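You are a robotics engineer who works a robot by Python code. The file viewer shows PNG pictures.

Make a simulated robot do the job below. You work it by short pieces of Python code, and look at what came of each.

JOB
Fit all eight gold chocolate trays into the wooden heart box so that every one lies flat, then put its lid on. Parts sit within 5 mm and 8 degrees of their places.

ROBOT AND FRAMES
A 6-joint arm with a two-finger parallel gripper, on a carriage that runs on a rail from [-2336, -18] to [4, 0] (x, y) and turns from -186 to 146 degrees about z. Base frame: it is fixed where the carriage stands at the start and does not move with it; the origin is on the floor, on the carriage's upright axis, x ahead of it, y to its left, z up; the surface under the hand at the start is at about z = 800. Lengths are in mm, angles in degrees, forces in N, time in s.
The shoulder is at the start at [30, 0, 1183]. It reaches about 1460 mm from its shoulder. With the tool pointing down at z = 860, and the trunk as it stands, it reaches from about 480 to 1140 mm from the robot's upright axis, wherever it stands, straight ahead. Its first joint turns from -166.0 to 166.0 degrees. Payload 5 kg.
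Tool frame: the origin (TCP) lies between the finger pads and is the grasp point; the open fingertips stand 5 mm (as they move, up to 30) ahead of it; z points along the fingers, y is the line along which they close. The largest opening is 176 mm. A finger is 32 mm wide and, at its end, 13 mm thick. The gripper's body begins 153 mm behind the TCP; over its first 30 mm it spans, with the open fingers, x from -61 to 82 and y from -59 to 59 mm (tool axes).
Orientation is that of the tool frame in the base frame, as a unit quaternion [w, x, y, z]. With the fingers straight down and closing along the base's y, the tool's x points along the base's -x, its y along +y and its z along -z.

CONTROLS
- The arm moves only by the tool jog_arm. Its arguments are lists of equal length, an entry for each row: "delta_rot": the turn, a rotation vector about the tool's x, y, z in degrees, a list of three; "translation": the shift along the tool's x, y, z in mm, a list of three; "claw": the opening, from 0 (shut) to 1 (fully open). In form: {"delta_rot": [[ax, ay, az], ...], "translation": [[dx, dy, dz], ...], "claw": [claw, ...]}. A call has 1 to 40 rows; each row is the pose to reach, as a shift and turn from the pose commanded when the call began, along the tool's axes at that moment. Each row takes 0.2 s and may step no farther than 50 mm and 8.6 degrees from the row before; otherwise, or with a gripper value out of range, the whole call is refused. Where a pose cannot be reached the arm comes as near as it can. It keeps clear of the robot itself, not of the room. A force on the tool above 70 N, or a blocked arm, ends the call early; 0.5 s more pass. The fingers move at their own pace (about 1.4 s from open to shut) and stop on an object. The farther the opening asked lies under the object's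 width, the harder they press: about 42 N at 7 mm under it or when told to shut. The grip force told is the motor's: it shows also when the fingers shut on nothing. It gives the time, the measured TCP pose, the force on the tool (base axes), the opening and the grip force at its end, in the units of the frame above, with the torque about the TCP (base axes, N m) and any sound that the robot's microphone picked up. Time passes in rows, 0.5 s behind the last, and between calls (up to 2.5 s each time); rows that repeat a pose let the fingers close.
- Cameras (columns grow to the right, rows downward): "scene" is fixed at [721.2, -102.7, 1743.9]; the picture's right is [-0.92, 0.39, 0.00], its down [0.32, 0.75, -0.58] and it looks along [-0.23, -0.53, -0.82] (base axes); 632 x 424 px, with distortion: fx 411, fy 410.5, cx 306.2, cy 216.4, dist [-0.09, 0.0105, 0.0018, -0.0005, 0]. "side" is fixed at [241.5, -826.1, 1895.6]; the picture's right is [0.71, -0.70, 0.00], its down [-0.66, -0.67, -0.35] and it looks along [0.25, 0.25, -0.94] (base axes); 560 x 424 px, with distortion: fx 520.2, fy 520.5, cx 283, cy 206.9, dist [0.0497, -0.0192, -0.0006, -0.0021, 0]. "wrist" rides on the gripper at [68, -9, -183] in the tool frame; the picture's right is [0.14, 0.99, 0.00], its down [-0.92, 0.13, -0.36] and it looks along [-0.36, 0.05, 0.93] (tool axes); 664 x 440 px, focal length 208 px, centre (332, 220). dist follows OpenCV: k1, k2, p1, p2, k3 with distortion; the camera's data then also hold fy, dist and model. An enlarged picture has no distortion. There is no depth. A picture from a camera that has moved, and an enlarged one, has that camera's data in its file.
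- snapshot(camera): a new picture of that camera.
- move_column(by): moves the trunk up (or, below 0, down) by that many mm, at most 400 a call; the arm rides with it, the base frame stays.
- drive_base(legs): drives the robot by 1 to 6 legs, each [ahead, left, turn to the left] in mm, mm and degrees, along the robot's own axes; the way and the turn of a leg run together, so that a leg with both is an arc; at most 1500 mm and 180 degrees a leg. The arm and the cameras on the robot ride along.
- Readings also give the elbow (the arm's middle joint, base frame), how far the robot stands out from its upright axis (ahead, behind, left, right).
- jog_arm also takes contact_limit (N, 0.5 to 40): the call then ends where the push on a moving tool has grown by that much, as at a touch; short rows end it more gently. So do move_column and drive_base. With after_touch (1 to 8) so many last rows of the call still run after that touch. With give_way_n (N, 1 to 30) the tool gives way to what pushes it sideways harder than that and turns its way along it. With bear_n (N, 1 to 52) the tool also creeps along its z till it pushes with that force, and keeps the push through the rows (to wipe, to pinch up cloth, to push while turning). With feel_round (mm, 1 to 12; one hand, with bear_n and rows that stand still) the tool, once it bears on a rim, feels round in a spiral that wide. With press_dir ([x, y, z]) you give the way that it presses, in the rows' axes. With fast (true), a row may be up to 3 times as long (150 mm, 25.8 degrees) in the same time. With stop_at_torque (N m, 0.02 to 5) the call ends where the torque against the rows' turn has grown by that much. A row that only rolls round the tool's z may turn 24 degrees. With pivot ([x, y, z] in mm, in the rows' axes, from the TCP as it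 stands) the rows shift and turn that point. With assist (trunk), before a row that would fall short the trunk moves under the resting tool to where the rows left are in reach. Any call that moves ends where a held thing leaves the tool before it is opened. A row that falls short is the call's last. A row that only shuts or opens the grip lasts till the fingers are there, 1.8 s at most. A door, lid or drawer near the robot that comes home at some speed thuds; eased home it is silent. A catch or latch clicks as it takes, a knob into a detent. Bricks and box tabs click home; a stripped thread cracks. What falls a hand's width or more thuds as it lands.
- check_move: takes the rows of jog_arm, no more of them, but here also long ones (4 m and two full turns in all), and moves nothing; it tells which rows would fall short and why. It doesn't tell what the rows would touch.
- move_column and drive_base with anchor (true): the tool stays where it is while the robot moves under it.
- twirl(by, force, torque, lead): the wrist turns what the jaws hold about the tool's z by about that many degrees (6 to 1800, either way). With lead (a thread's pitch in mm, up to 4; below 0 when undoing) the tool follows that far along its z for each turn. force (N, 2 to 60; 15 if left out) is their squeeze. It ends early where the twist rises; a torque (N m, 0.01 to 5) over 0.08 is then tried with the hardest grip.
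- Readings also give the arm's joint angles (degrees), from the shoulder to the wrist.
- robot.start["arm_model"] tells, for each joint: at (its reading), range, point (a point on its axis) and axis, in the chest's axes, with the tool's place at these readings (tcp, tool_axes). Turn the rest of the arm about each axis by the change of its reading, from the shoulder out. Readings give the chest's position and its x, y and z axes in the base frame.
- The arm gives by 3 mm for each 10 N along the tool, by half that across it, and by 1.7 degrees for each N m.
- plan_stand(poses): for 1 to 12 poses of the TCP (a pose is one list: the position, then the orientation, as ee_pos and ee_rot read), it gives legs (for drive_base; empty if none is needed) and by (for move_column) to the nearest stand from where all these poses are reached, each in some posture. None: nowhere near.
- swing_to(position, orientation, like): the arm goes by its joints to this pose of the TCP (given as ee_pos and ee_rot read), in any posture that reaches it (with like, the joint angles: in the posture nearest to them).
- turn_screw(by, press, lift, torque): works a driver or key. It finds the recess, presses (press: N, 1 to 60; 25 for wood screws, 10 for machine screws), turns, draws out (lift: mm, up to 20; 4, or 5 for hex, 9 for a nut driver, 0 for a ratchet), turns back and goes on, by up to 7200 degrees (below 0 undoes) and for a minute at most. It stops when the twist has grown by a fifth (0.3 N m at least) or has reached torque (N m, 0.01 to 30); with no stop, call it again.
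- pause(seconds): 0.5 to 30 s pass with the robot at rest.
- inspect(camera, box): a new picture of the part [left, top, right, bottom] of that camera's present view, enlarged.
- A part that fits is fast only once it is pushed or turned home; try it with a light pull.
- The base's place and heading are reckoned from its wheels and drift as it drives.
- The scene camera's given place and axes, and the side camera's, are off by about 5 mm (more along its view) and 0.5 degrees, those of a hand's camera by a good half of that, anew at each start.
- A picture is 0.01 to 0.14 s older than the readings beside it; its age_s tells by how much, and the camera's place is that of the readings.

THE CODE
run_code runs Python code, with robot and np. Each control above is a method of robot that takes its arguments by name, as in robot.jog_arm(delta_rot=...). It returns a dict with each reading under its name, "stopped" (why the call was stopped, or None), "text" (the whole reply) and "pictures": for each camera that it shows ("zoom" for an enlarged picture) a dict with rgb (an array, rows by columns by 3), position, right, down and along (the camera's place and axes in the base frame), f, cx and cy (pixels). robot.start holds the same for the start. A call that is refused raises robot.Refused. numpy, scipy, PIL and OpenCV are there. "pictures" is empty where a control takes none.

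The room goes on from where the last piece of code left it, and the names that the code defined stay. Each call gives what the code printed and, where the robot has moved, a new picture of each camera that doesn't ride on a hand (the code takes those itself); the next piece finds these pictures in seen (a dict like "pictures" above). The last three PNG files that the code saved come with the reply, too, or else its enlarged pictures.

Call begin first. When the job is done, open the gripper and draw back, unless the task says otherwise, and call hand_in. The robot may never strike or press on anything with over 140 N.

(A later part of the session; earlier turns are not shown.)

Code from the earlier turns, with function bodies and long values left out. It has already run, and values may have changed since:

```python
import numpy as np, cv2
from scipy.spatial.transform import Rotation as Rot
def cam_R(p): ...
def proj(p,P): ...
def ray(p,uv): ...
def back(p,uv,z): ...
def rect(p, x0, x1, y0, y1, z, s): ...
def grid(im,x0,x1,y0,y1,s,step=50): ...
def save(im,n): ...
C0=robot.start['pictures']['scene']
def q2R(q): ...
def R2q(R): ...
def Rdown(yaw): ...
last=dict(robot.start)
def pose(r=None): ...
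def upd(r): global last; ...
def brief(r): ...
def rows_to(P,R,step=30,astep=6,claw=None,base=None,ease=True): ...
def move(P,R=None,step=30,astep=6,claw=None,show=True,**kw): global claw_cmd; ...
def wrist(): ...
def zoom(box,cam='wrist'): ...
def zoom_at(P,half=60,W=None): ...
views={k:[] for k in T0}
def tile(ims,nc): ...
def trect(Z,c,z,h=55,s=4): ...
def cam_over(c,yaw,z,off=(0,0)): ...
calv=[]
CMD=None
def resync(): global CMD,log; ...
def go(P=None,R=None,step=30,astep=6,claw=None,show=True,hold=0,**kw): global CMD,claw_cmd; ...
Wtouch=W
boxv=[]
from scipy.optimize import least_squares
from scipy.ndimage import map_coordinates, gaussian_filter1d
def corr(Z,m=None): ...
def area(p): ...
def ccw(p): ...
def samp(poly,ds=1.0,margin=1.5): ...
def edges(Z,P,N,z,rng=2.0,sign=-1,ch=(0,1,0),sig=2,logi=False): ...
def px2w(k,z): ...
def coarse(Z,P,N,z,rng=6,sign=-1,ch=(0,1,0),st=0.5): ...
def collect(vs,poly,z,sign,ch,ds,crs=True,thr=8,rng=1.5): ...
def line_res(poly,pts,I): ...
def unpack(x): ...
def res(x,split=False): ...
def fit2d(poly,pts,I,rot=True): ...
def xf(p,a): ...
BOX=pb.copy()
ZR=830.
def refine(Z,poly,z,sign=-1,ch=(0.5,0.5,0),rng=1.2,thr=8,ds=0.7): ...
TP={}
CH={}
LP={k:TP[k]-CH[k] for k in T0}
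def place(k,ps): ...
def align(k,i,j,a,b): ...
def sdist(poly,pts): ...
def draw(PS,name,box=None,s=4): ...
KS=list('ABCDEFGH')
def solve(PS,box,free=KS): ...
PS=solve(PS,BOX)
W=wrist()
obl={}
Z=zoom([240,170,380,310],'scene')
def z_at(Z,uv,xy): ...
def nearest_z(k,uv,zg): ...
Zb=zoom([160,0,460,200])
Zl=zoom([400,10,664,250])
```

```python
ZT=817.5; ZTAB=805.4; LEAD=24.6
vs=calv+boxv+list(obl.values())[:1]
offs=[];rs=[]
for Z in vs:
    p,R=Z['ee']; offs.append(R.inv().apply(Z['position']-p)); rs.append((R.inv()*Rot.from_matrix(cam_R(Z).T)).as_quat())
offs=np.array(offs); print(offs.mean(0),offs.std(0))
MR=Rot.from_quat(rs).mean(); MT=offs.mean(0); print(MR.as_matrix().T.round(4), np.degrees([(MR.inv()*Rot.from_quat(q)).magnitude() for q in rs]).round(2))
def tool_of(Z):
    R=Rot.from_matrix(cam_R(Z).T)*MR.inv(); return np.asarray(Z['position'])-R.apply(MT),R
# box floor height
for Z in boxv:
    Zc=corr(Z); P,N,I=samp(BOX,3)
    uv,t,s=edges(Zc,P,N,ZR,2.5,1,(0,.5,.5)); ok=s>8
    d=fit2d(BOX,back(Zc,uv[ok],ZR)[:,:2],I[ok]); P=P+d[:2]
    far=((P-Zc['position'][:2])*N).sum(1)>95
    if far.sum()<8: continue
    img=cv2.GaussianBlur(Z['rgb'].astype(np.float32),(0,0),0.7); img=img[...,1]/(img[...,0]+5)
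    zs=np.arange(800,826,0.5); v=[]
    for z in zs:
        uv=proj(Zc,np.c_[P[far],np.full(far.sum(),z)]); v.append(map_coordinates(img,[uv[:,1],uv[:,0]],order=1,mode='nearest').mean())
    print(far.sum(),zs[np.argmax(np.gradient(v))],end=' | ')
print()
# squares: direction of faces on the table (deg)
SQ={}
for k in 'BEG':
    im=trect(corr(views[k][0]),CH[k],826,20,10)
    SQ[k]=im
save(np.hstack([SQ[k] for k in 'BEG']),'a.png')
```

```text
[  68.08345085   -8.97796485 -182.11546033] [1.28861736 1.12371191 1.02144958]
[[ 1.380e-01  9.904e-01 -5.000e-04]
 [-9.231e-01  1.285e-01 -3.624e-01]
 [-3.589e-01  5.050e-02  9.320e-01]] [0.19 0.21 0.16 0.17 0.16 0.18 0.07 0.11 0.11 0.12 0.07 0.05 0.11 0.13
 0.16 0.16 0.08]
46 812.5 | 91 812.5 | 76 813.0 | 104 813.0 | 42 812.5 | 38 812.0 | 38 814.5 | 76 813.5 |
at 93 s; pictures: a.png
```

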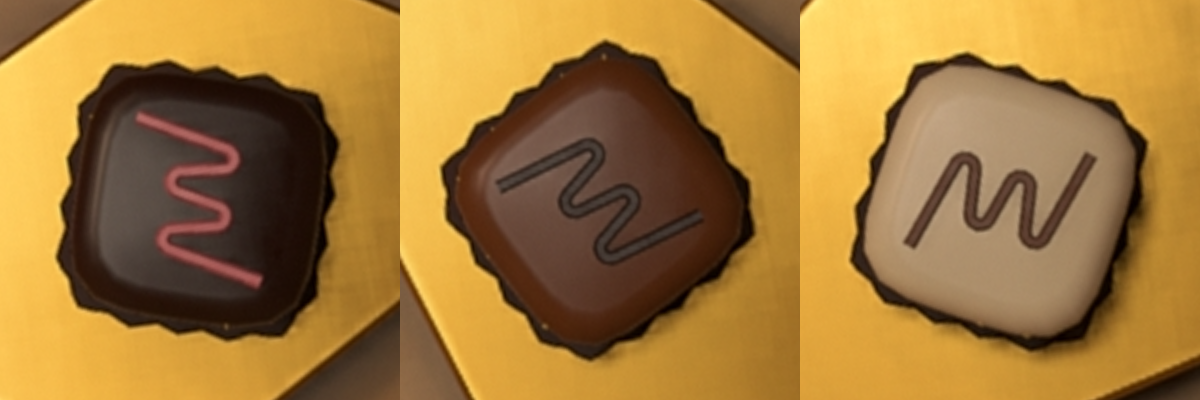

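```python
ZF=812.7
SQA={'B':-8.2,'E':38.3,'G':-18.0}
def choc_poly(k,ps):
    if k in SQA:
        p=np.array([(13.5,-10),(13.5,10),(10,13.5),(-10,13.5),(-13.5,10),(-13.5,-10),(-10,-13.5),(10,-13.5)])
        return xf(p,SQA[k]+ps[2])+ps[:2]
    a=np.linspace(0,2*np.pi,20,endpoint=False); return 14*np.c_[np.cos(a),np.sin(a)]+ps[:2]
def finger_pts(c,yaw,ox=0,op=34):
    out=[]
    for s in (1,-1):
        r=ccw([(-16+ox,s*12),(16+ox,s*12),(16+ox,s*(op/2+14)),(-16+ox,s*(op/2+14))])
        out.append(samp(r,2,0)[0])
    return xf(np.vstack(out),yaw)+c
def clear(k,yaw,ox,others):
    pts=finger_pts(PS[k][:2],yaw,ox)
    w=(-sdist(BOX,pts)).min()
    o={j:sdist(choc_poly(j,PS[j]),pts).min() for j in others if j!=k}
    return w,o
for k in KS:
    ys=[(SQA[k]+PS[k][2]+a+90)%180-90 for a in (0,90)] if k in SQA else np.arange(-90,90,15)
    print(k,'rot',PS[k][2].round(1))
    for y in ys:
        best=max(((min(clear(k,y,ox,[])[0],5)-abs(ox)*.01,ox) for ox in (-6,-3,0,3,6)))
        w,o=clear(k,y,best[1],KS)
        if w>-1: print('   yaw',round(y,1),'ox',best[1],'wall',w.round(1),{j:round(v,1) for j,v in o.items() if v<6})
```

```text
A rot -117.7
   yaw -30 ox -6 wall 2.4 {'E': np.float64(0.4)}
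   yaw -15 ox -6 wall -0.6 {'H': np.float64(5.2)}
B rot -162.1
   yaw 9.7 ox 0 wall 25.0 {'D': np.float64(1.6), 'E': np.float64(4.2)}
   yaw -80.3 ox 0 wall 23.7 {'D': np.float64(-3.4)}
C rot 7.1
   yaw 0 ox 6 wall 1.1 {}
   yaw 15 ox 6 wall 4.0 {'F': np.float64(1.8)}
   yaw 30 ox 6 wall 0.5 {'F': np.float64(-5.3)}
D rot -154.2
   yaw -45 ox 6 wall -0.4 {'B': np.float64(1.9)}
   yaw -30 ox 6 wall 5.7 {}
E rot 152.7
   yaw -79.0 ox -6 wall 4.2 {'A': np.float64(1.9)}
F rot -75.8
   yaw -60 ox -6 wall 4.2 {'C': np.float64(-2.1)}
   yaw -45 ox -6 wall 1.8 {'B': np.float64(3.3), 'C': np.float64(4.6)}
G rot 118.5
H rot 141.7
   yaw 30 ox -6 wall 4.1 {'E': np.float64(5.8)}
   yaw 45 ox 0 wall 5.4 {}
   yaw 60 ox -3 wall 6.3 {'A': np.float64(5.7)}
   yaw 75 ox -6 wall 2.5 {}
at 93 s; pictures: none, as the robot has not moved
```

```python
def yaw_of(R):
    M=R.as_matrix(); return np.degrees(np.arctan2(-M[1,0],-M[0,0]))
def wrap(a): return (a+180)%360-180
def cur_yaw():
    y=yaw_of(CMD[1]); j=last['joint angles']; g=-(j[0]+j[6])
    return g+wrap(y-g)
def goy(P,yaw,claw=None,step=30,astep=7,hold=2,show=True):
    y0=cur_yaw(); p0=CMD[0].copy(); n=max(1,int(np.ceil(abs(yaw-y0)/140)))
    for i in range(1,n+1):
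        r=go(p0+(np.array(P,float)-p0)*i/n,y0+(yaw-y0)*i/n,claw=claw,step=step,astep=astep,hold=hold if i==n else 0,show=show and i==n)
        if r['stopped']: raise RuntimeError(r['stopped'])
    return r
def yel(Z):
    a=cv2.GaussianBlur(Z['rgb'].astype(np.float32),(0,0),0.7)
    return (a[...,1]-a[...,2])/(a[...,1]+a[...,2]+10)*200
def finger_mask(Z,op):
    p,R=tool_of(Z); Zc=corr(Z); m=np.zeros(Z['rgb'].shape[:2],np.uint8)
    for s in (1,-1):
        for (za,zb,w,t0,t1) in [(LEAD+1,-5,18,-2,17),(0,-60,24,-2,33),(-50,-150,26,0,52)]:
            pts=np.array([[x,s*(op/2+y),z] for x in(-w,w) for y in (t0,t1) for z in (za,zb)])
            uv=proj(Zc,p+R.apply(pts)); cv2.fillConvexPoly(m,cv2.convexHull(np.round(uv).astype(np.int32)),1)
    return m
def sample_img(img,uv): return map_coordinates(img,[uv[...,1],uv[...,0]],order=1,mode='nearest')
def visible(uv,mask):
    h,w=mask.shape; ok=(uv[:,0]>4)&(uv[:,0]<w-5)&(uv[:,1]>4)&(uv[:,1]<h-5)
    u=np.clip(uv[:,0].astype(int),0,w-1); v=np.clip(uv[:,1].astype(int),0,h-1)
    return ok&(mask[v,u]==0)
def fit_shape(Z,img,mask,LPk,ps0,zfun,sign,rng=4,arng=3,ds=1.0,thr=6,fitz=False):
    Zc=corr(Z); P0,N0,I=samp(LPk,ds,1.5); ps=np.array(ps0,float)
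    def W(ps):
        P=xf(P0,ps[2])+ps[:2]; N=xf(N0,ps[2]); return P,N,zfun(P,N,Zc)
    if rng>0:
        best=(-1e9,ps)
        for da in (np.arange(-arng,arng+.01,1.5) if arng else [0]):
            P,N,z=W(ps+[0,0,da]); P,N,z=P[::2],N[::2],z[::2]
            for dx in np.arange(-rng,rng+.01,0.8):
                for dy in np.arange(-rng,rng+.01,0.8):
                    ua=proj(Zc,np.c_[P+[dx,dy]-N*.7,z]); ub=proj(Zc,np.c_[P+[dx,dy]+N*.7,z])
                    sc=(np.clip(sign*(sample_img(img,ub)-sample_img(img,ua)),-20,40)*visible(ua,mask)).sum()
                    if sc>best[0]: best=(sc,ps+[dx,dy,da])
        ps=best[1]
    dz=0
    for it in range(3):
        P,N,z=W(ps); z=z+dz; t=np.arange(-1.8,1.81,0.1)
        Q=P[:,None]+t[None,:,None]*N[:,None]
        uv=proj(Zc,np.concatenate([Q,np.broadcast_to(z[:,None,None],Q.shape[:2]+(1,))],-1))
        g=sign*gaussian_filter1d(sample_img(img,uv),2,axis=1,order=1)*10
        g[:,:3]=-1e3; g[:,-3:]=-1e3; j=g.argmax(1); ar=np.arange(len(P))
        ok=(g[ar,j]>thr)&(j>3)&(j<len(t)-4)&visible(uv[ar,j],mask)
        d=ray(Zc,uv[ar,j][ok]); o=Zc['position']; zz=z[ok]-dz
        def f(x):
            pts=o[:2]+d[:,:2]*((zz+(x[3] if fitz else 0)-o[2])/d[:,2])[:,None]
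            return line_res(xf(LPk,x[2])+x[:2],pts,I[ok])
        s=least_squares(f,np.r_[ps,dz] if fitz else ps,loss='soft_l1',f_scale=0.25); ps=s.x[:3]; dz=s.x[3] if fitz else 0
    return ps,dict(n=int(ok.sum()),of=len(P),med=round(float(np.median(np.abs(s.fun))),2),dz=round(float(dz),1),uv=uv[ar,j][ok])
def fit_piece(Z,k,ps0,ztop,op=None,**kw):
    mask=finger_mask(Z,op if op is not None else last['opening'])
    zf=lambda P,N,Zc: np.where(((Zc['position'][:2]-P)*N).sum(1)>0,ztop-11.6,ztop-0.4)
    return fit_shape(Z,yel(Z),mask,LP[k],ps0,zf,-1,**kw)
def over(Z,polys,pts=None,up=1.5):
    im=cv2.resize(Z['rgb'],None,fx=up,fy=up,interpolation=cv2.INTER_CUBIC); im=np.clip(255*(im/255.)**0.8,0,255).astype(np.uint8); Zc=corr(Z)
    for p,z,c in polys:
        uv=(proj(Zc,np.c_[p,np.full(len(p),z)])+.5)*up-.5
        cv2.polylines(im,[np.round(uv*16).astype(np.int32)],True,c,1,cv2.LINE_AA,4)
    if pts is not None:
        for u in (pts+.5)*up-.5: cv2.circle(im,(int(round(u[0])),int(round(u[1]))),1,(255,0,255),-1)
    return im
def nd(d): return {a:b for a,b in d.items() if a!='uv'}
PLAN={'A':dict(py=-25,ox=-6,h=3),'F':dict(py=-55,ox=-6,h=3),'D':dict(py=-35,ox=6,h=3)}
def u(y): return np.array([np.cos(np.radians(y)),np.sin(np.radians(y))])
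def nudge(d,dyaw=0,hold=2,step=15,**kw):
    return go(CMD[0]+np.array(d,float),Rot.from_euler('z',dyaw,degrees=True)*CMD[1],step=step,hold=hold,**kw)
def look_piece(k,ps0,ztop,name=None,**kw):
    Z=zoom_at([ps0[0],ps0[1],ztop-4],52)
    ps,d=fit_piece(Z,k,ps0,ztop,**kw); p,R=tool_of(Z)
    if name: save(over(Z,[(place(k,ps),ztop,(0,255,255)),(place(k,ps),ztop-12,(0,120,255))],d['uv']),name)
    print(k,'seen',ps.round(2),nd(d),'tool',p.round(1),round(yaw_of(R),2))
    return ps,p,R,Z
k='A'; pk=PLAN[k]; yaw=pk['py']-PS[k][2]
go([700,-620,920],hold=0)
goy([*(CH[k]+pk['ox']*u(yaw)),900],yaw,claw=44/176)
go([*(CH[k]+pk['ox']*u(yaw)),868],hold=2)
ps,p,R,Z=look_piece(k,[*CH[k],0],ZT,'a.png')
```

```text
t=93.4 pos=[698.3, -620.3, 920.0] yaw=-179.20 tilt=0.51 F=[0.6, -0.1, -0.9] M=[0.08, 0.01, -0.01] open=175.5 gf=0.1 stop=None j=[43.0, 52.0, 0.0, 82.1, 0.3, 45.4, 135.9]
t=102.3 pos=[528.2, -495.8, 899.2] yaw=92.59 tilt=0.32 F=[0.4, -0.7, -0.2] M=[0.02, -0.02, 0.01] open=44.1 gf=0.1 stop=None j=[45.0, 41.4, 0.0, 114.0, 0.6, 24.3, -138.1]
t=103.2 pos=[528.5, -495.2, 868.2] yaw=92.43 tilt=0.26 F=[0.0, 0.6, 0.4] M=[0.0, -0.02, -0.01] open=44.1 gf=0.2 stop=None j=[44.9, 44.0, 0.0, 113.9, 0.6, 21.8, -137.8]
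A seen [ 532.23 -490.25   -2.11] {'n': 93, 'of': 177, 'med': 0.17, 'dz': 0.0} tool [ 531.  -495.2  866.5] 92.42
at 103 s; pictures: scene, side, a.png
```

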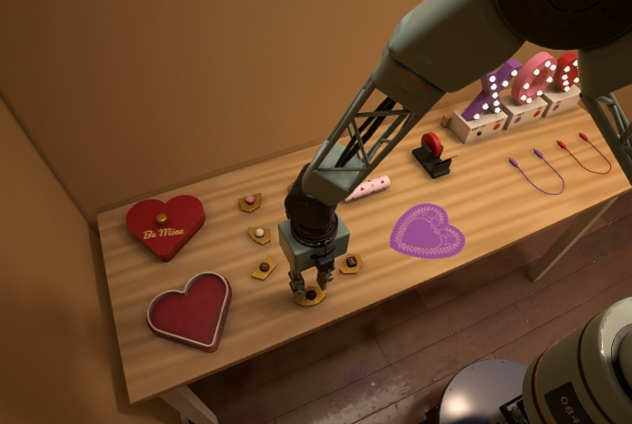

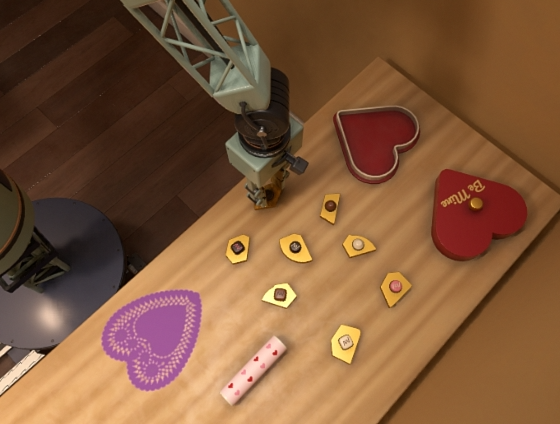

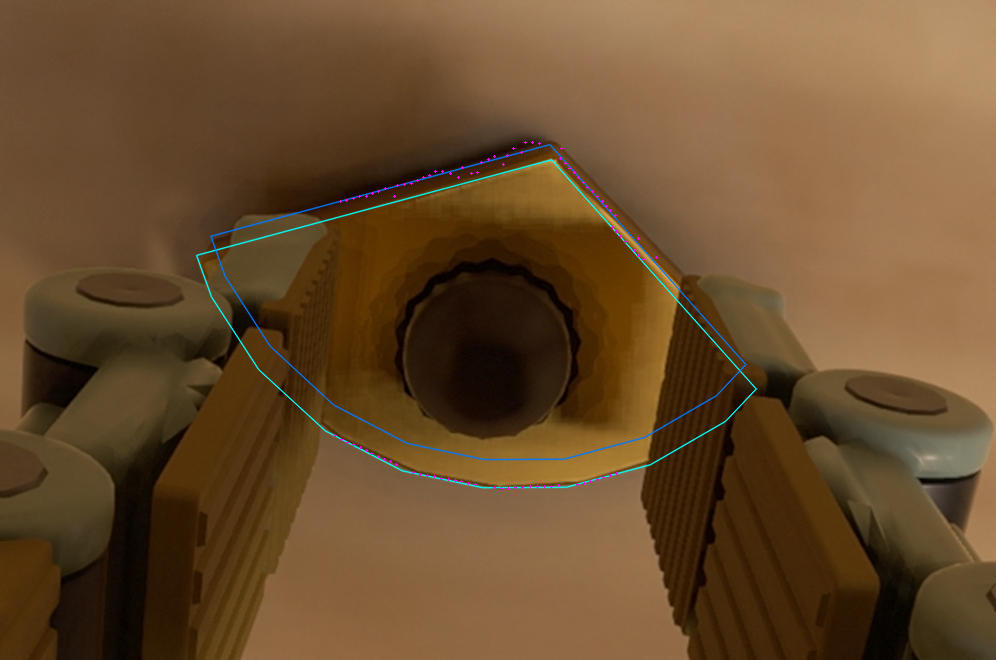

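```python
y=yel(Z); save(cv2.resize(np.clip(y*1.5,0,255).astype(np.uint8),None,fx=1.5,fy=1.5),'a.png')
ps2,d=fit_piece(Z,'A',ps,ZT,rng=0,fitz=True); print(ps2,nd(d))
big=cv2.resize(np.clip(255*(Z['rgb']/255.)**0.6,0,255).astype(np.uint8)[70:350,190:480],None,fx=3.4,fy=3.4,interpolation=cv2.INTER_CUBIC); save(big,'b.png')
print(Z['f'])
```

```text
[ 532.21101802 -490.39075059   -2.06129094] {'n': 94, 'of': 177, 'med': 0.11, 'dz': 0.4}
1087.9
at 103 s; pictures: a.png, b.png
```

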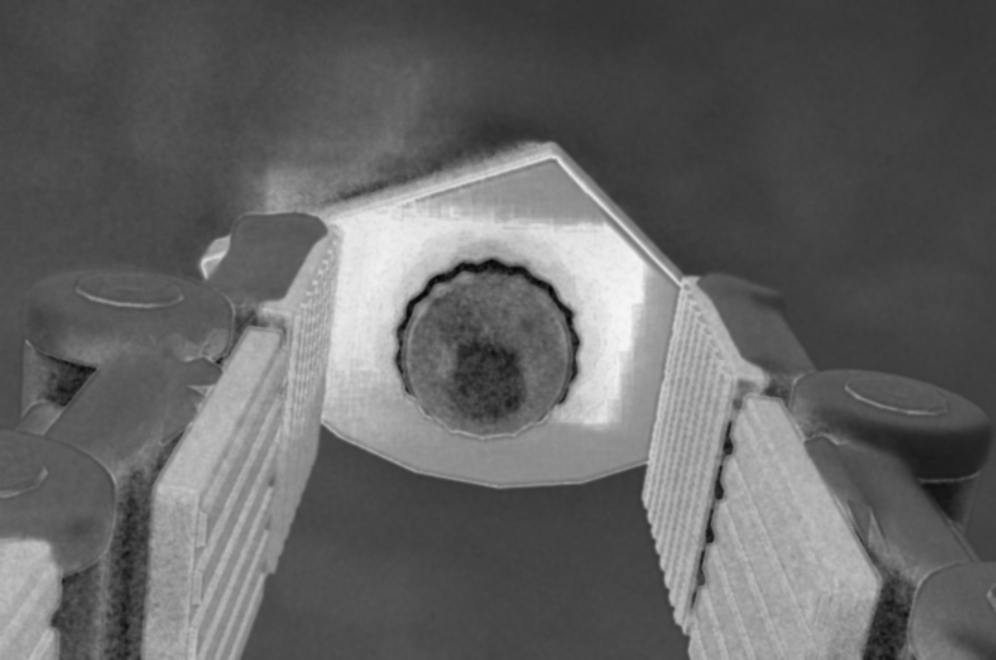

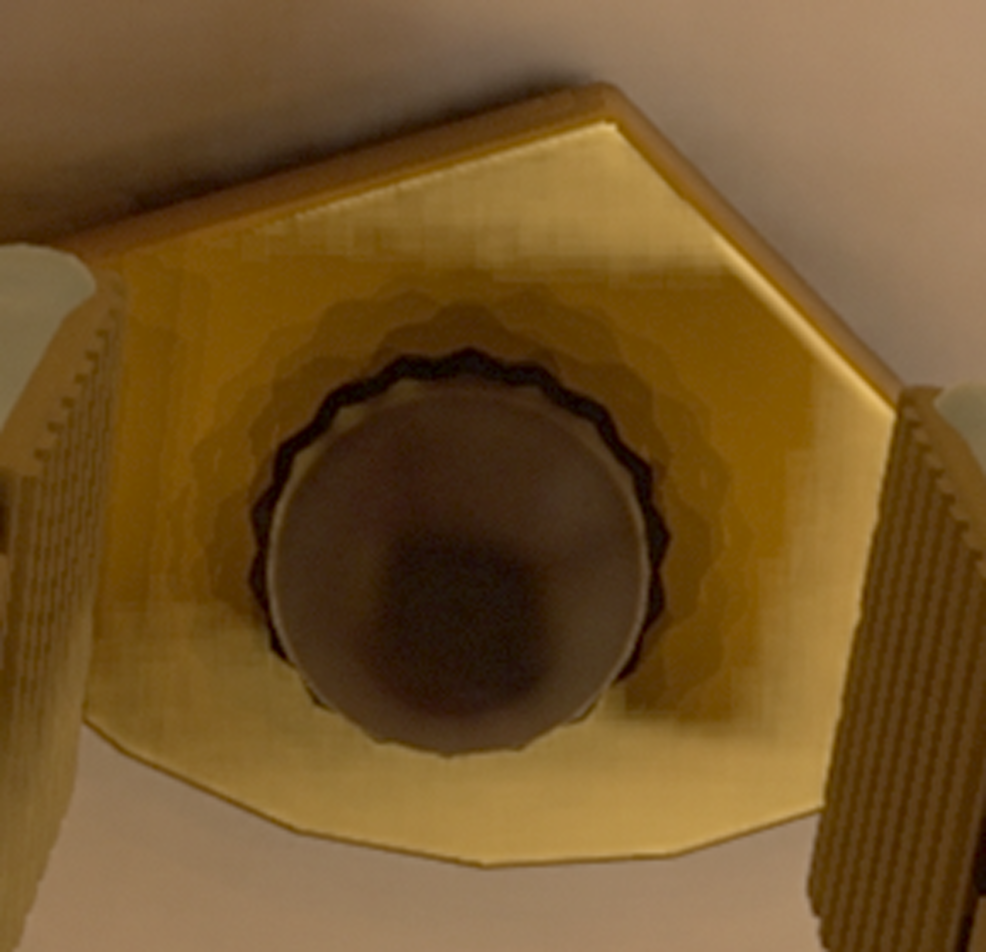

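```python
def offset_poly(p,o):
    d=np.roll(p,-1,0)-p; d/=np.linalg.norm(d,axis=1)[:,None]; n=np.c_[d[:,1],-d[:,0]]; n0=np.roll(n,1,0)
    return p+o*(n+n0)/(1+(n*n0).sum(1))[:,None]
TQ={}; ims=[]
for k in KS:
    Z0=views[k][0]; p=px2w(k,ZT)
    q=refine(Z0,p,ZT); q=refine(Z0,q,ZT,rng=0.8); TQ[k]=q
    P,N,I=samp(q,0.7,1.5); t=np.arange(-1.5,2.01,0.1)
    Q=P[:,None]+t[None,:,None]*N[:,None]
    uv=proj(corr(Z0),np.concatenate([Q,np.full(Q.shape[:2]+(1,),ZT)],-1))
    pr=sample_img(Z0['rgb'][...,2].astype(float),uv).mean(0); pg=sample_img(Z0['rgb'][...,1].astype(float),uv).mean(0)
    print(k,'maxshift',np.abs(q-p).max().round(2),'dark at',t[pr.argmin()].round(1),'blue rise',t[np.argmax(np.gradient(pr))].round(1), pg[::3].round(0))
    im=trect(corr(Z0),CH[k],ZT,50,5)
    uvp=np.c_[(q[:,0]-CH[k][0]+50)*5-.5,(CH[k][1]+50-q[:,1])*5-.5]
    for a in uvp: cv2.circle(im,(int(round(a[0]*16)),int(round(a[1]*16))),24,(0,0,255),-1,cv2.LINE_AA,4)
    ims.append(im)
save(tile(ims[:4],2),'a.png'); save(tile(ims[4:],2),'b.png')
```

```text
A maxshift 1.12 dark at 0.3 blue rise 0.6 [150. 151. 154. 160. 158. 104.  47.  53.  68.  70.  70.  71.]
B maxshift 0.62 dark at 0.3 blue rise 0.6 [162. 163. 166. 173. 170. 111.  52.  58.  71.  72.  73.  75.]
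C maxshift 0.52 dark at 0.3 blue rise 0.6 [151. 151. 154. 161. 160. 105.  48.  54.  63.  63.  64.  65.]
D maxshift 0.27 dark at 0.3 blue rise 0.6 [157. 160. 163. 170. 167. 109.  51.  55.  61.  61.  63.  66.]
E maxshift 0.82 dark at 0.3 blue rise 0.6 [161. 161. 164. 170. 168. 112.  52.  56.  70.  72.  73.  74.]
F maxshift 0.62 dark at 0.3 blue rise 0.6 [166. 167. 169. 176. 173. 113.  53.  56.  66.  67.  68.  69.]
G maxshift 0.86 dark at 0.3 blue rise 0.5 [158. 159. 161. 166. 164. 110.  54.  58.  63.  61.  62.  64.]
H maxshift 1.6 dark at 0.3 blue rise 0.5 [157. 157. 159. 164. 159. 107.  54.  56.  59.  59.  62.  65.]
at 103 s; pictures: a.png, b.png
```

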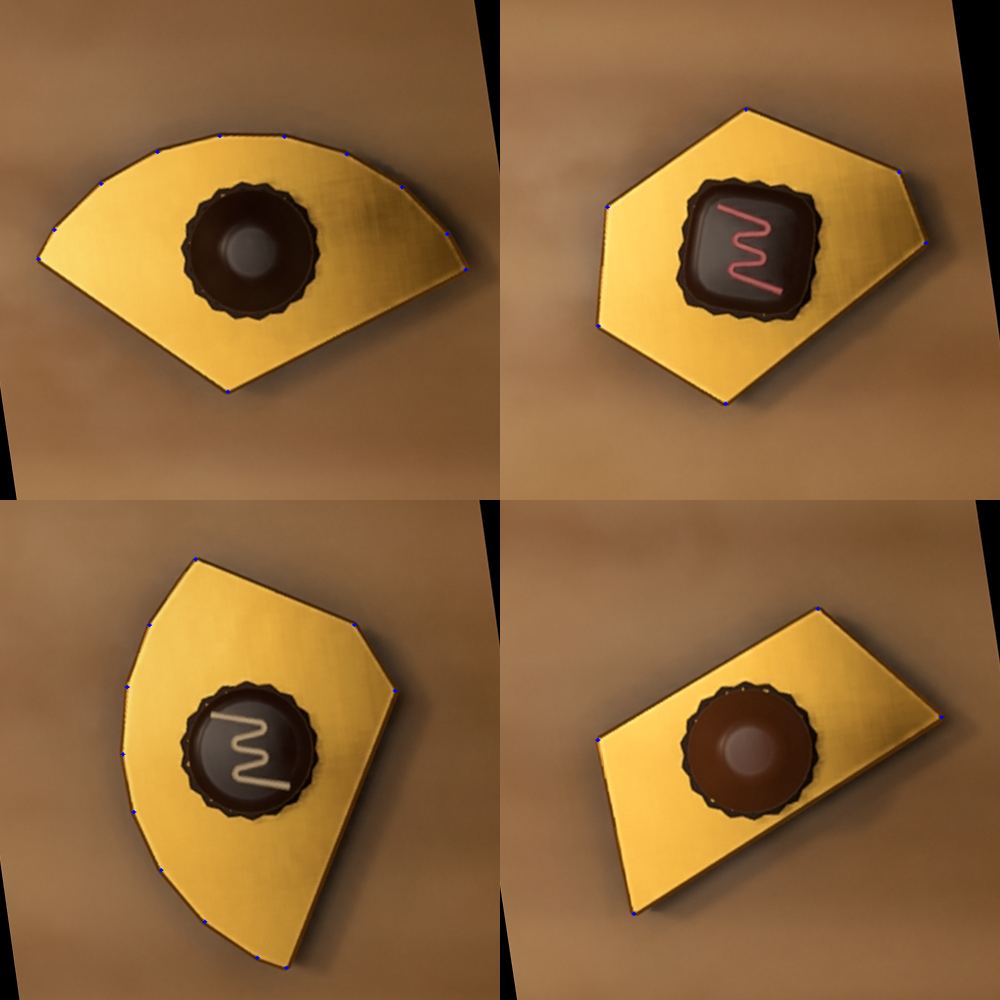

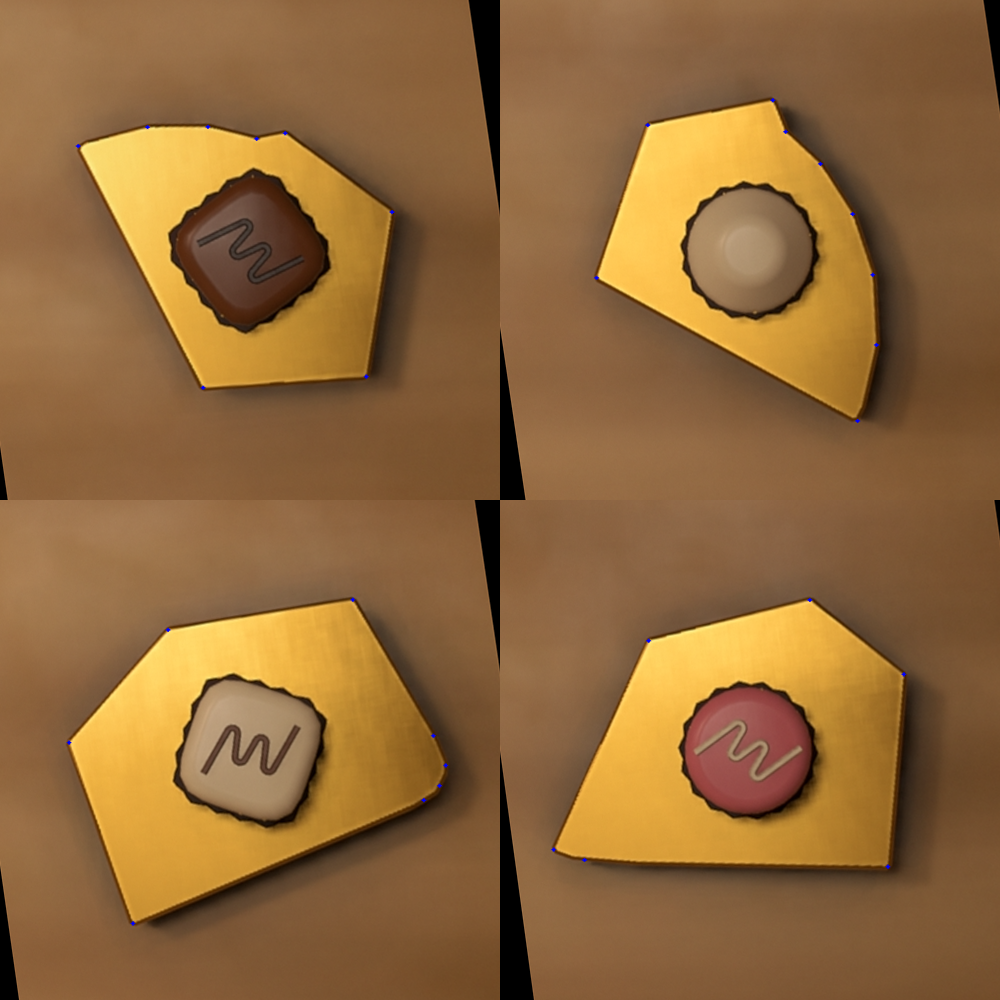

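```python
LP={k:offset_poly(TQ[k],0.5)-CH[k] for k in KS}
PS=solve(PS,BOX); draw(PS,'b.png')
ps,d=fit_piece(Z,'A',[*CH['A'],0],ZT); print(ps,nd(d))
save(over(Z,[(place('A',ps),ZT-.4,(0,255,255)),(place('A',ps),ZT-11.6,(0,120,255))],d['uv']),'a.png')
```

```text
gaps [1.77 1.14]
A [ 883.4 -592.2 -117.4] min 0.91 max 1.82
B [ 796.3 -560.4 -162. ] min 1.55 max 1.76
C [ 743.  -601.1    6.9] min 0.87 max 1.88
D [ 761.  -539.5 -154.2] min 1.08 max 1.94
E [ 836.5 -595.   152.4] min 0.78 max 2.04
F [ 785.9 -615.5  -75.8] min 0.65 max 2.06
G [ 805.5 -501.3  118. ] min 0.89 max 1.94
H [ 856.6 -542.9  141.9] min 0.78 max 1.85
[ 532.16060521 -490.28583258   -0.60893962] {'n': 92, 'of': 183, 'med': 0.25, 'dz': 0.0}
at 103 s; pictures: b.png, a.png
```

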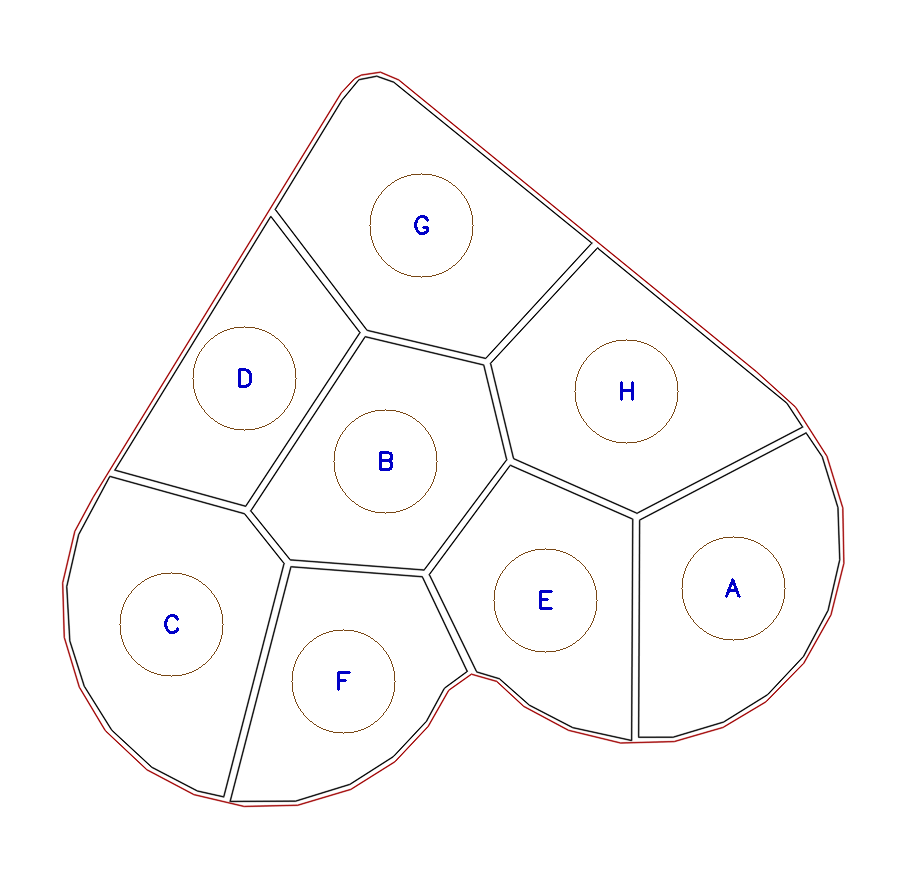

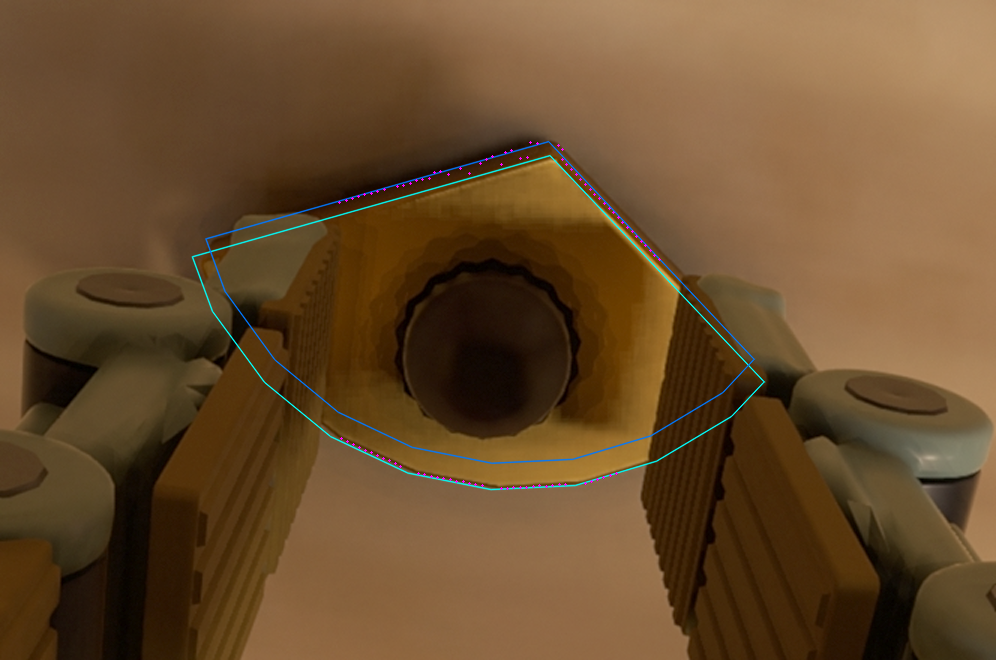

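```python
LEAD=tool_of(Wtouch)[0][2]-ZTAB; print('lead',LEAD)
def tips(Z,op):
    p,R=tool_of(Z)
    return proj(corr(Z),p+R.apply([[16,op/2,LEAD],[16,-op/2,LEAD],[-16,op/2,LEAD],[-16,-op/2,LEAD]]))
p,R=tool_of(Z)
tg=np.r_[np.array([531.9,-490.3])+pk['ox']*u(yaw),ZT+3+LEAD]
print(tg-p)
nudge([*(tg-p)[:2],0],show=False)
r=nudge([0,0,(tg-p)[2]],step=3,hold=0,contact_limit=4)
upd(robot.pause(seconds=0.5))
ps,p,R,Z=look_piece('A',[*CH['A'],0],ZT)
im=over(Z,[(place('A',ps),ZT-.4,(0,255,255))],tips(Z,last['opening']))
for a in tips(Z,last['opening']): cv2.circle(im,(int(a[0]*1.5),int(a[1]*1.5)),5,(0,255,0),1)
save(im,'a.png')
c=proj(C0,[*CH['A'],830]); save(zoom([c[0]-30,c[1]-25,c[0]+45,c[1]+25],'scene')['rgb'],'b.png')
```

```text
lead 24.00746031905703
[  1.17828166  -1.13967196 -21.95836016]
t=105.9 pos=[530.8, -496.4, 845.5] yaw=92.43 tilt=0.32 F=[0.5, -0.2, -1.2] M=[0.01, 0.02, -0.03] open=44.1 gf=0.0 stop=None j=[44.8, 45.8, 0.0, 113.7, 0.6, 20.2, -137.8]
A seen [ 5.3119e+02 -4.8937e+02 -6.0000e-02] {'n': 84, 'of': 183, 'med': 0.1, 'dz': 0.0} tool [ 532.8 -495.1  845.4] 92.41
at 106 s; pictures: scene, side, a.png, b.png
```

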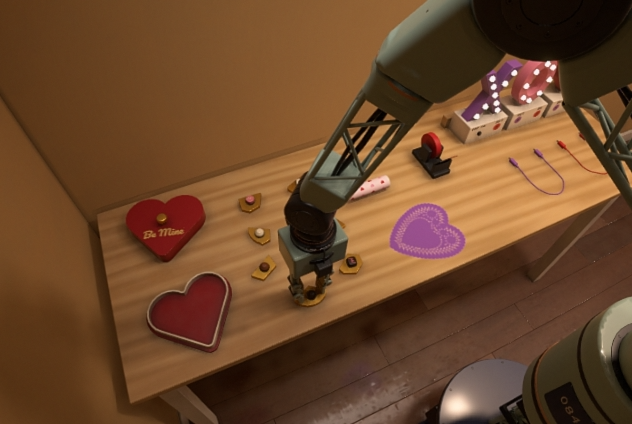

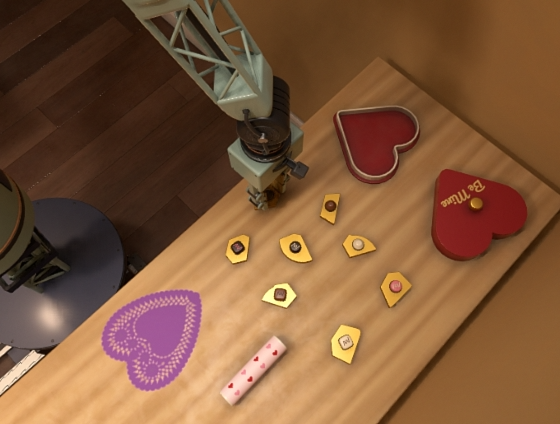

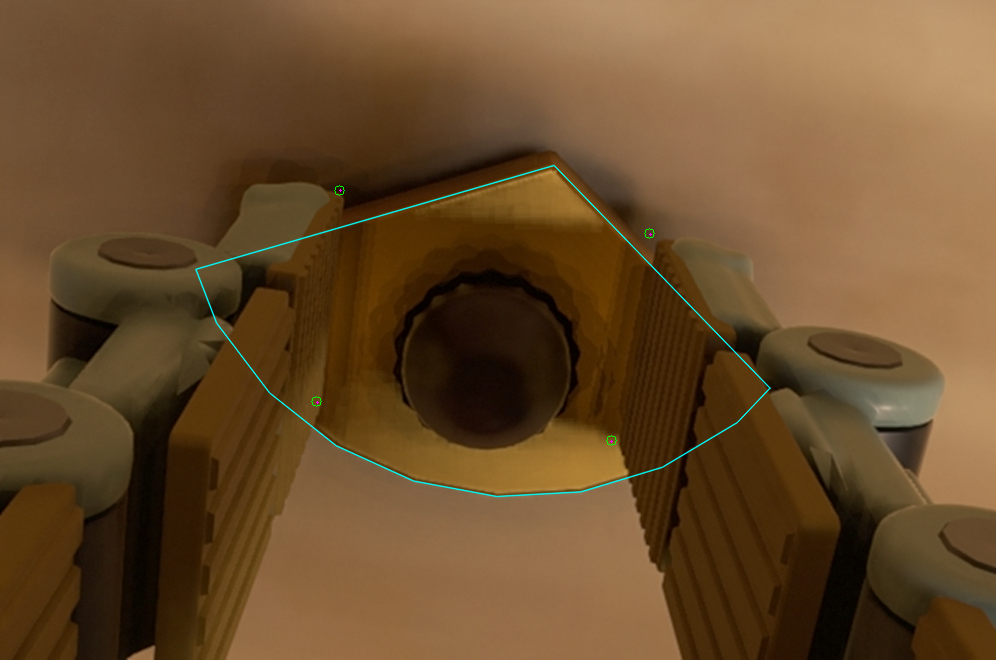

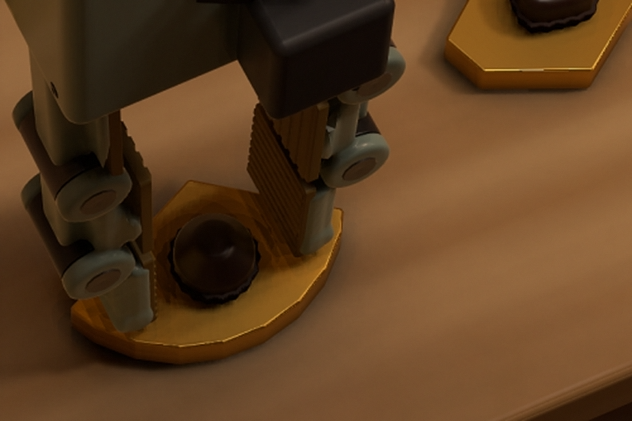

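```python
r=go(claw=30/176,hold=1)
r=go(claw=21/176,hold=3)
ps,p,R,Z=look_piece('A',[*CH['A'],0],ZT,'a.png')
rel_z=p[2]-ZT
r=nudge([0,0,35],step=6,hold=2)
Zw=wrist(); p,R=tool_of(Zw)
ps,p,R,Z=look_piece('A',ps,p[2]-rel_z,'b.png')
c=proj(C0,[*CH['A'],860]); save(zoom([c[0]-30,c[1]-25,c[0]+45,c[1]+25],'scene')['rgb'],'c.png')
print(rel_z)
```

```text
t=107.2 pos=[530.7, -496.3, 845.7] yaw=92.43 tilt=0.32 F=[-0.7, -0.1, -0.4] M=[0.01, -0.02, 0.0] open=29.7 gf=0.0 stop=None j=[44.8, 45.8, 0.0, 113.8, 0.6, 20.2, -137.9]
t=108.4 pos=[530.7, -496.3, 845.7] yaw=92.43 tilt=0.36 F=[-0.2, -0.2, -1.3] M=[0.01, 0.01, -0.01] open=23.0 gf=10.5 stop=None j=[44.8, 45.8, 0.0, 113.7, 0.6, 20.2, -137.8]
A seen [ 5.3319e+02 -4.8897e+02 -2.6000e-01] {'n': 46, 'of': 183, 'med': 0.37, 'dz': 0.0} tool [ 532.7 -495.1  845.4] 92.41
t=110.1 pos=[529.6, -496.1, 880.7] yaw=92.27 tilt=0.36 F=[0.2, 0.2, 0.3] M=[0.02, 0.01, 0.03] open=23.0 gf=11.1 stop=None j=[44.9, 42.9, 0.0, 113.8, 0.5, 23.0, -137.8]
A seen [ 531.71 -490.91   -2.62] {'n': 48, 'of': 183, 'med': 0.19, 'dz': 0.0} tool [ 530.2 -496.7  882.5] 92.45
27.898014456305873
at 110 s; pictures: scene, side, a.png, b.png, c.png
```

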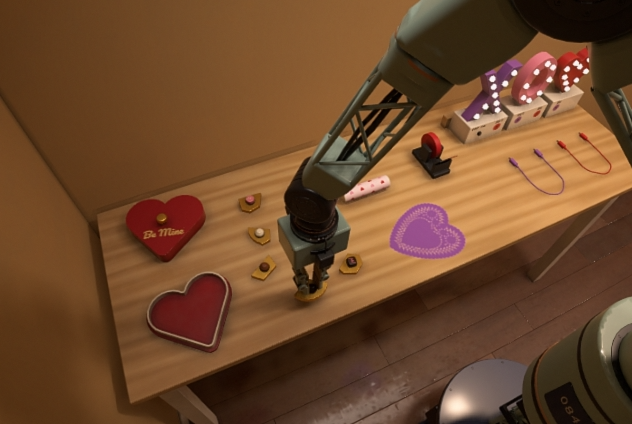

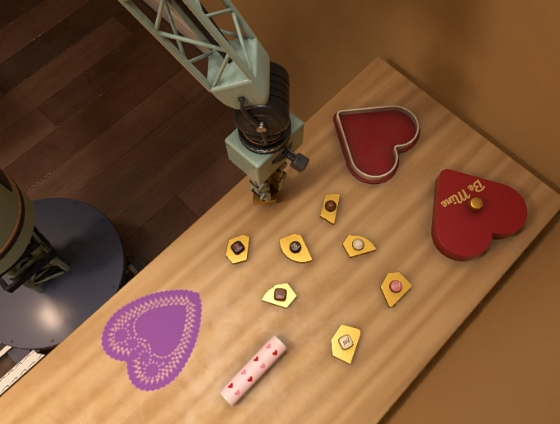

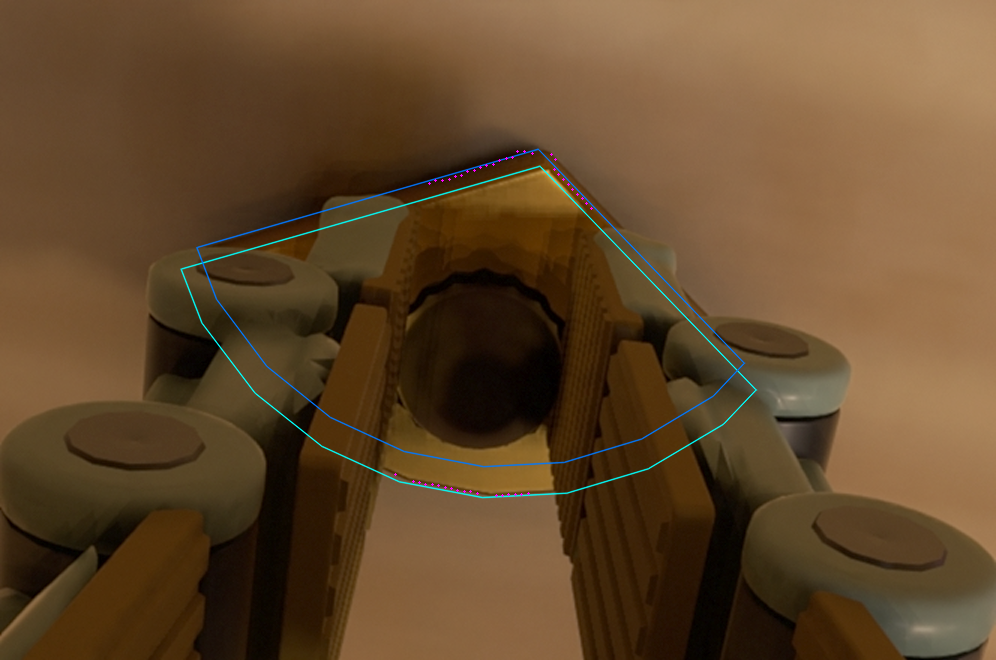

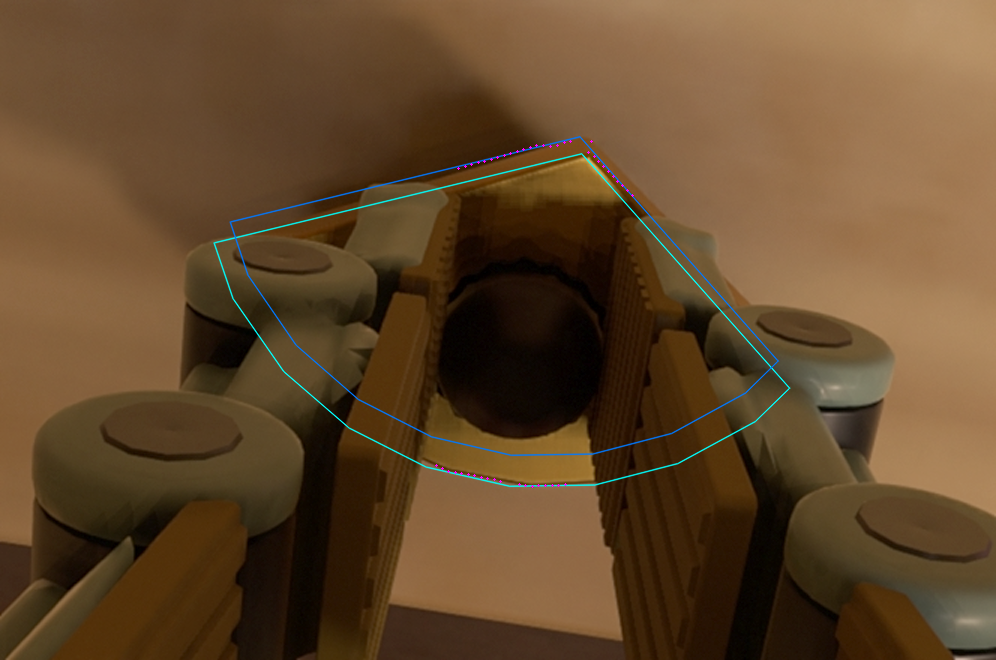

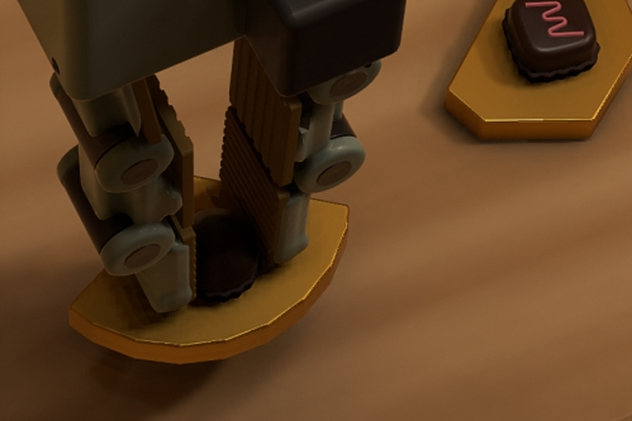

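```python
r=go(claw=17.8/176,hold=3)
Z=zoom_at([ps[0],ps[1],p[2]-rel_z-4],48)
a=np.clip(255*(Z['rgb']/255.)**0.6,0,255).astype(np.uint8)
save(cv2.resize(a[60:380,90:590],None,fx=2.6,fy=2.6,interpolation=cv2.INTER_CUBIC),'a.png')
def gmag(Z,s=1.0):
    a=np.log(cv2.GaussianBlur(Z['rgb'].astype(np.float32),(0,0),s)+20)
    gx=cv2.Sobel(a,cv2.CV_32F,1,0)/8; gy=cv2.Sobel(a,cv2.CV_32F,0,1)/8
    return np.sqrt((gx**2+gy**2).sum(-1))
save(cv2.resize(np.clip(gmag(Z)*1500,0,255).astype(np.uint8)[60:380,90:590],None,fx=2.6,fy=2.6,interpolation=cv2.INTER_CUBIC),'b.png')
```

```text
t=111.3 pos=[529.6, -496.0, 880.6] yaw=92.27 tilt=0.36 F=[-0.1, 0.0, 0.0] M=[0.02, -0.03, -0.01] open=23.0 gf=23.2 stop=None j=[44.9, 42.9, 0.0, 113.8, 0.5, 23.0, -137.8]
at 111 s; pictures: scene, side, a.png, b.png
```

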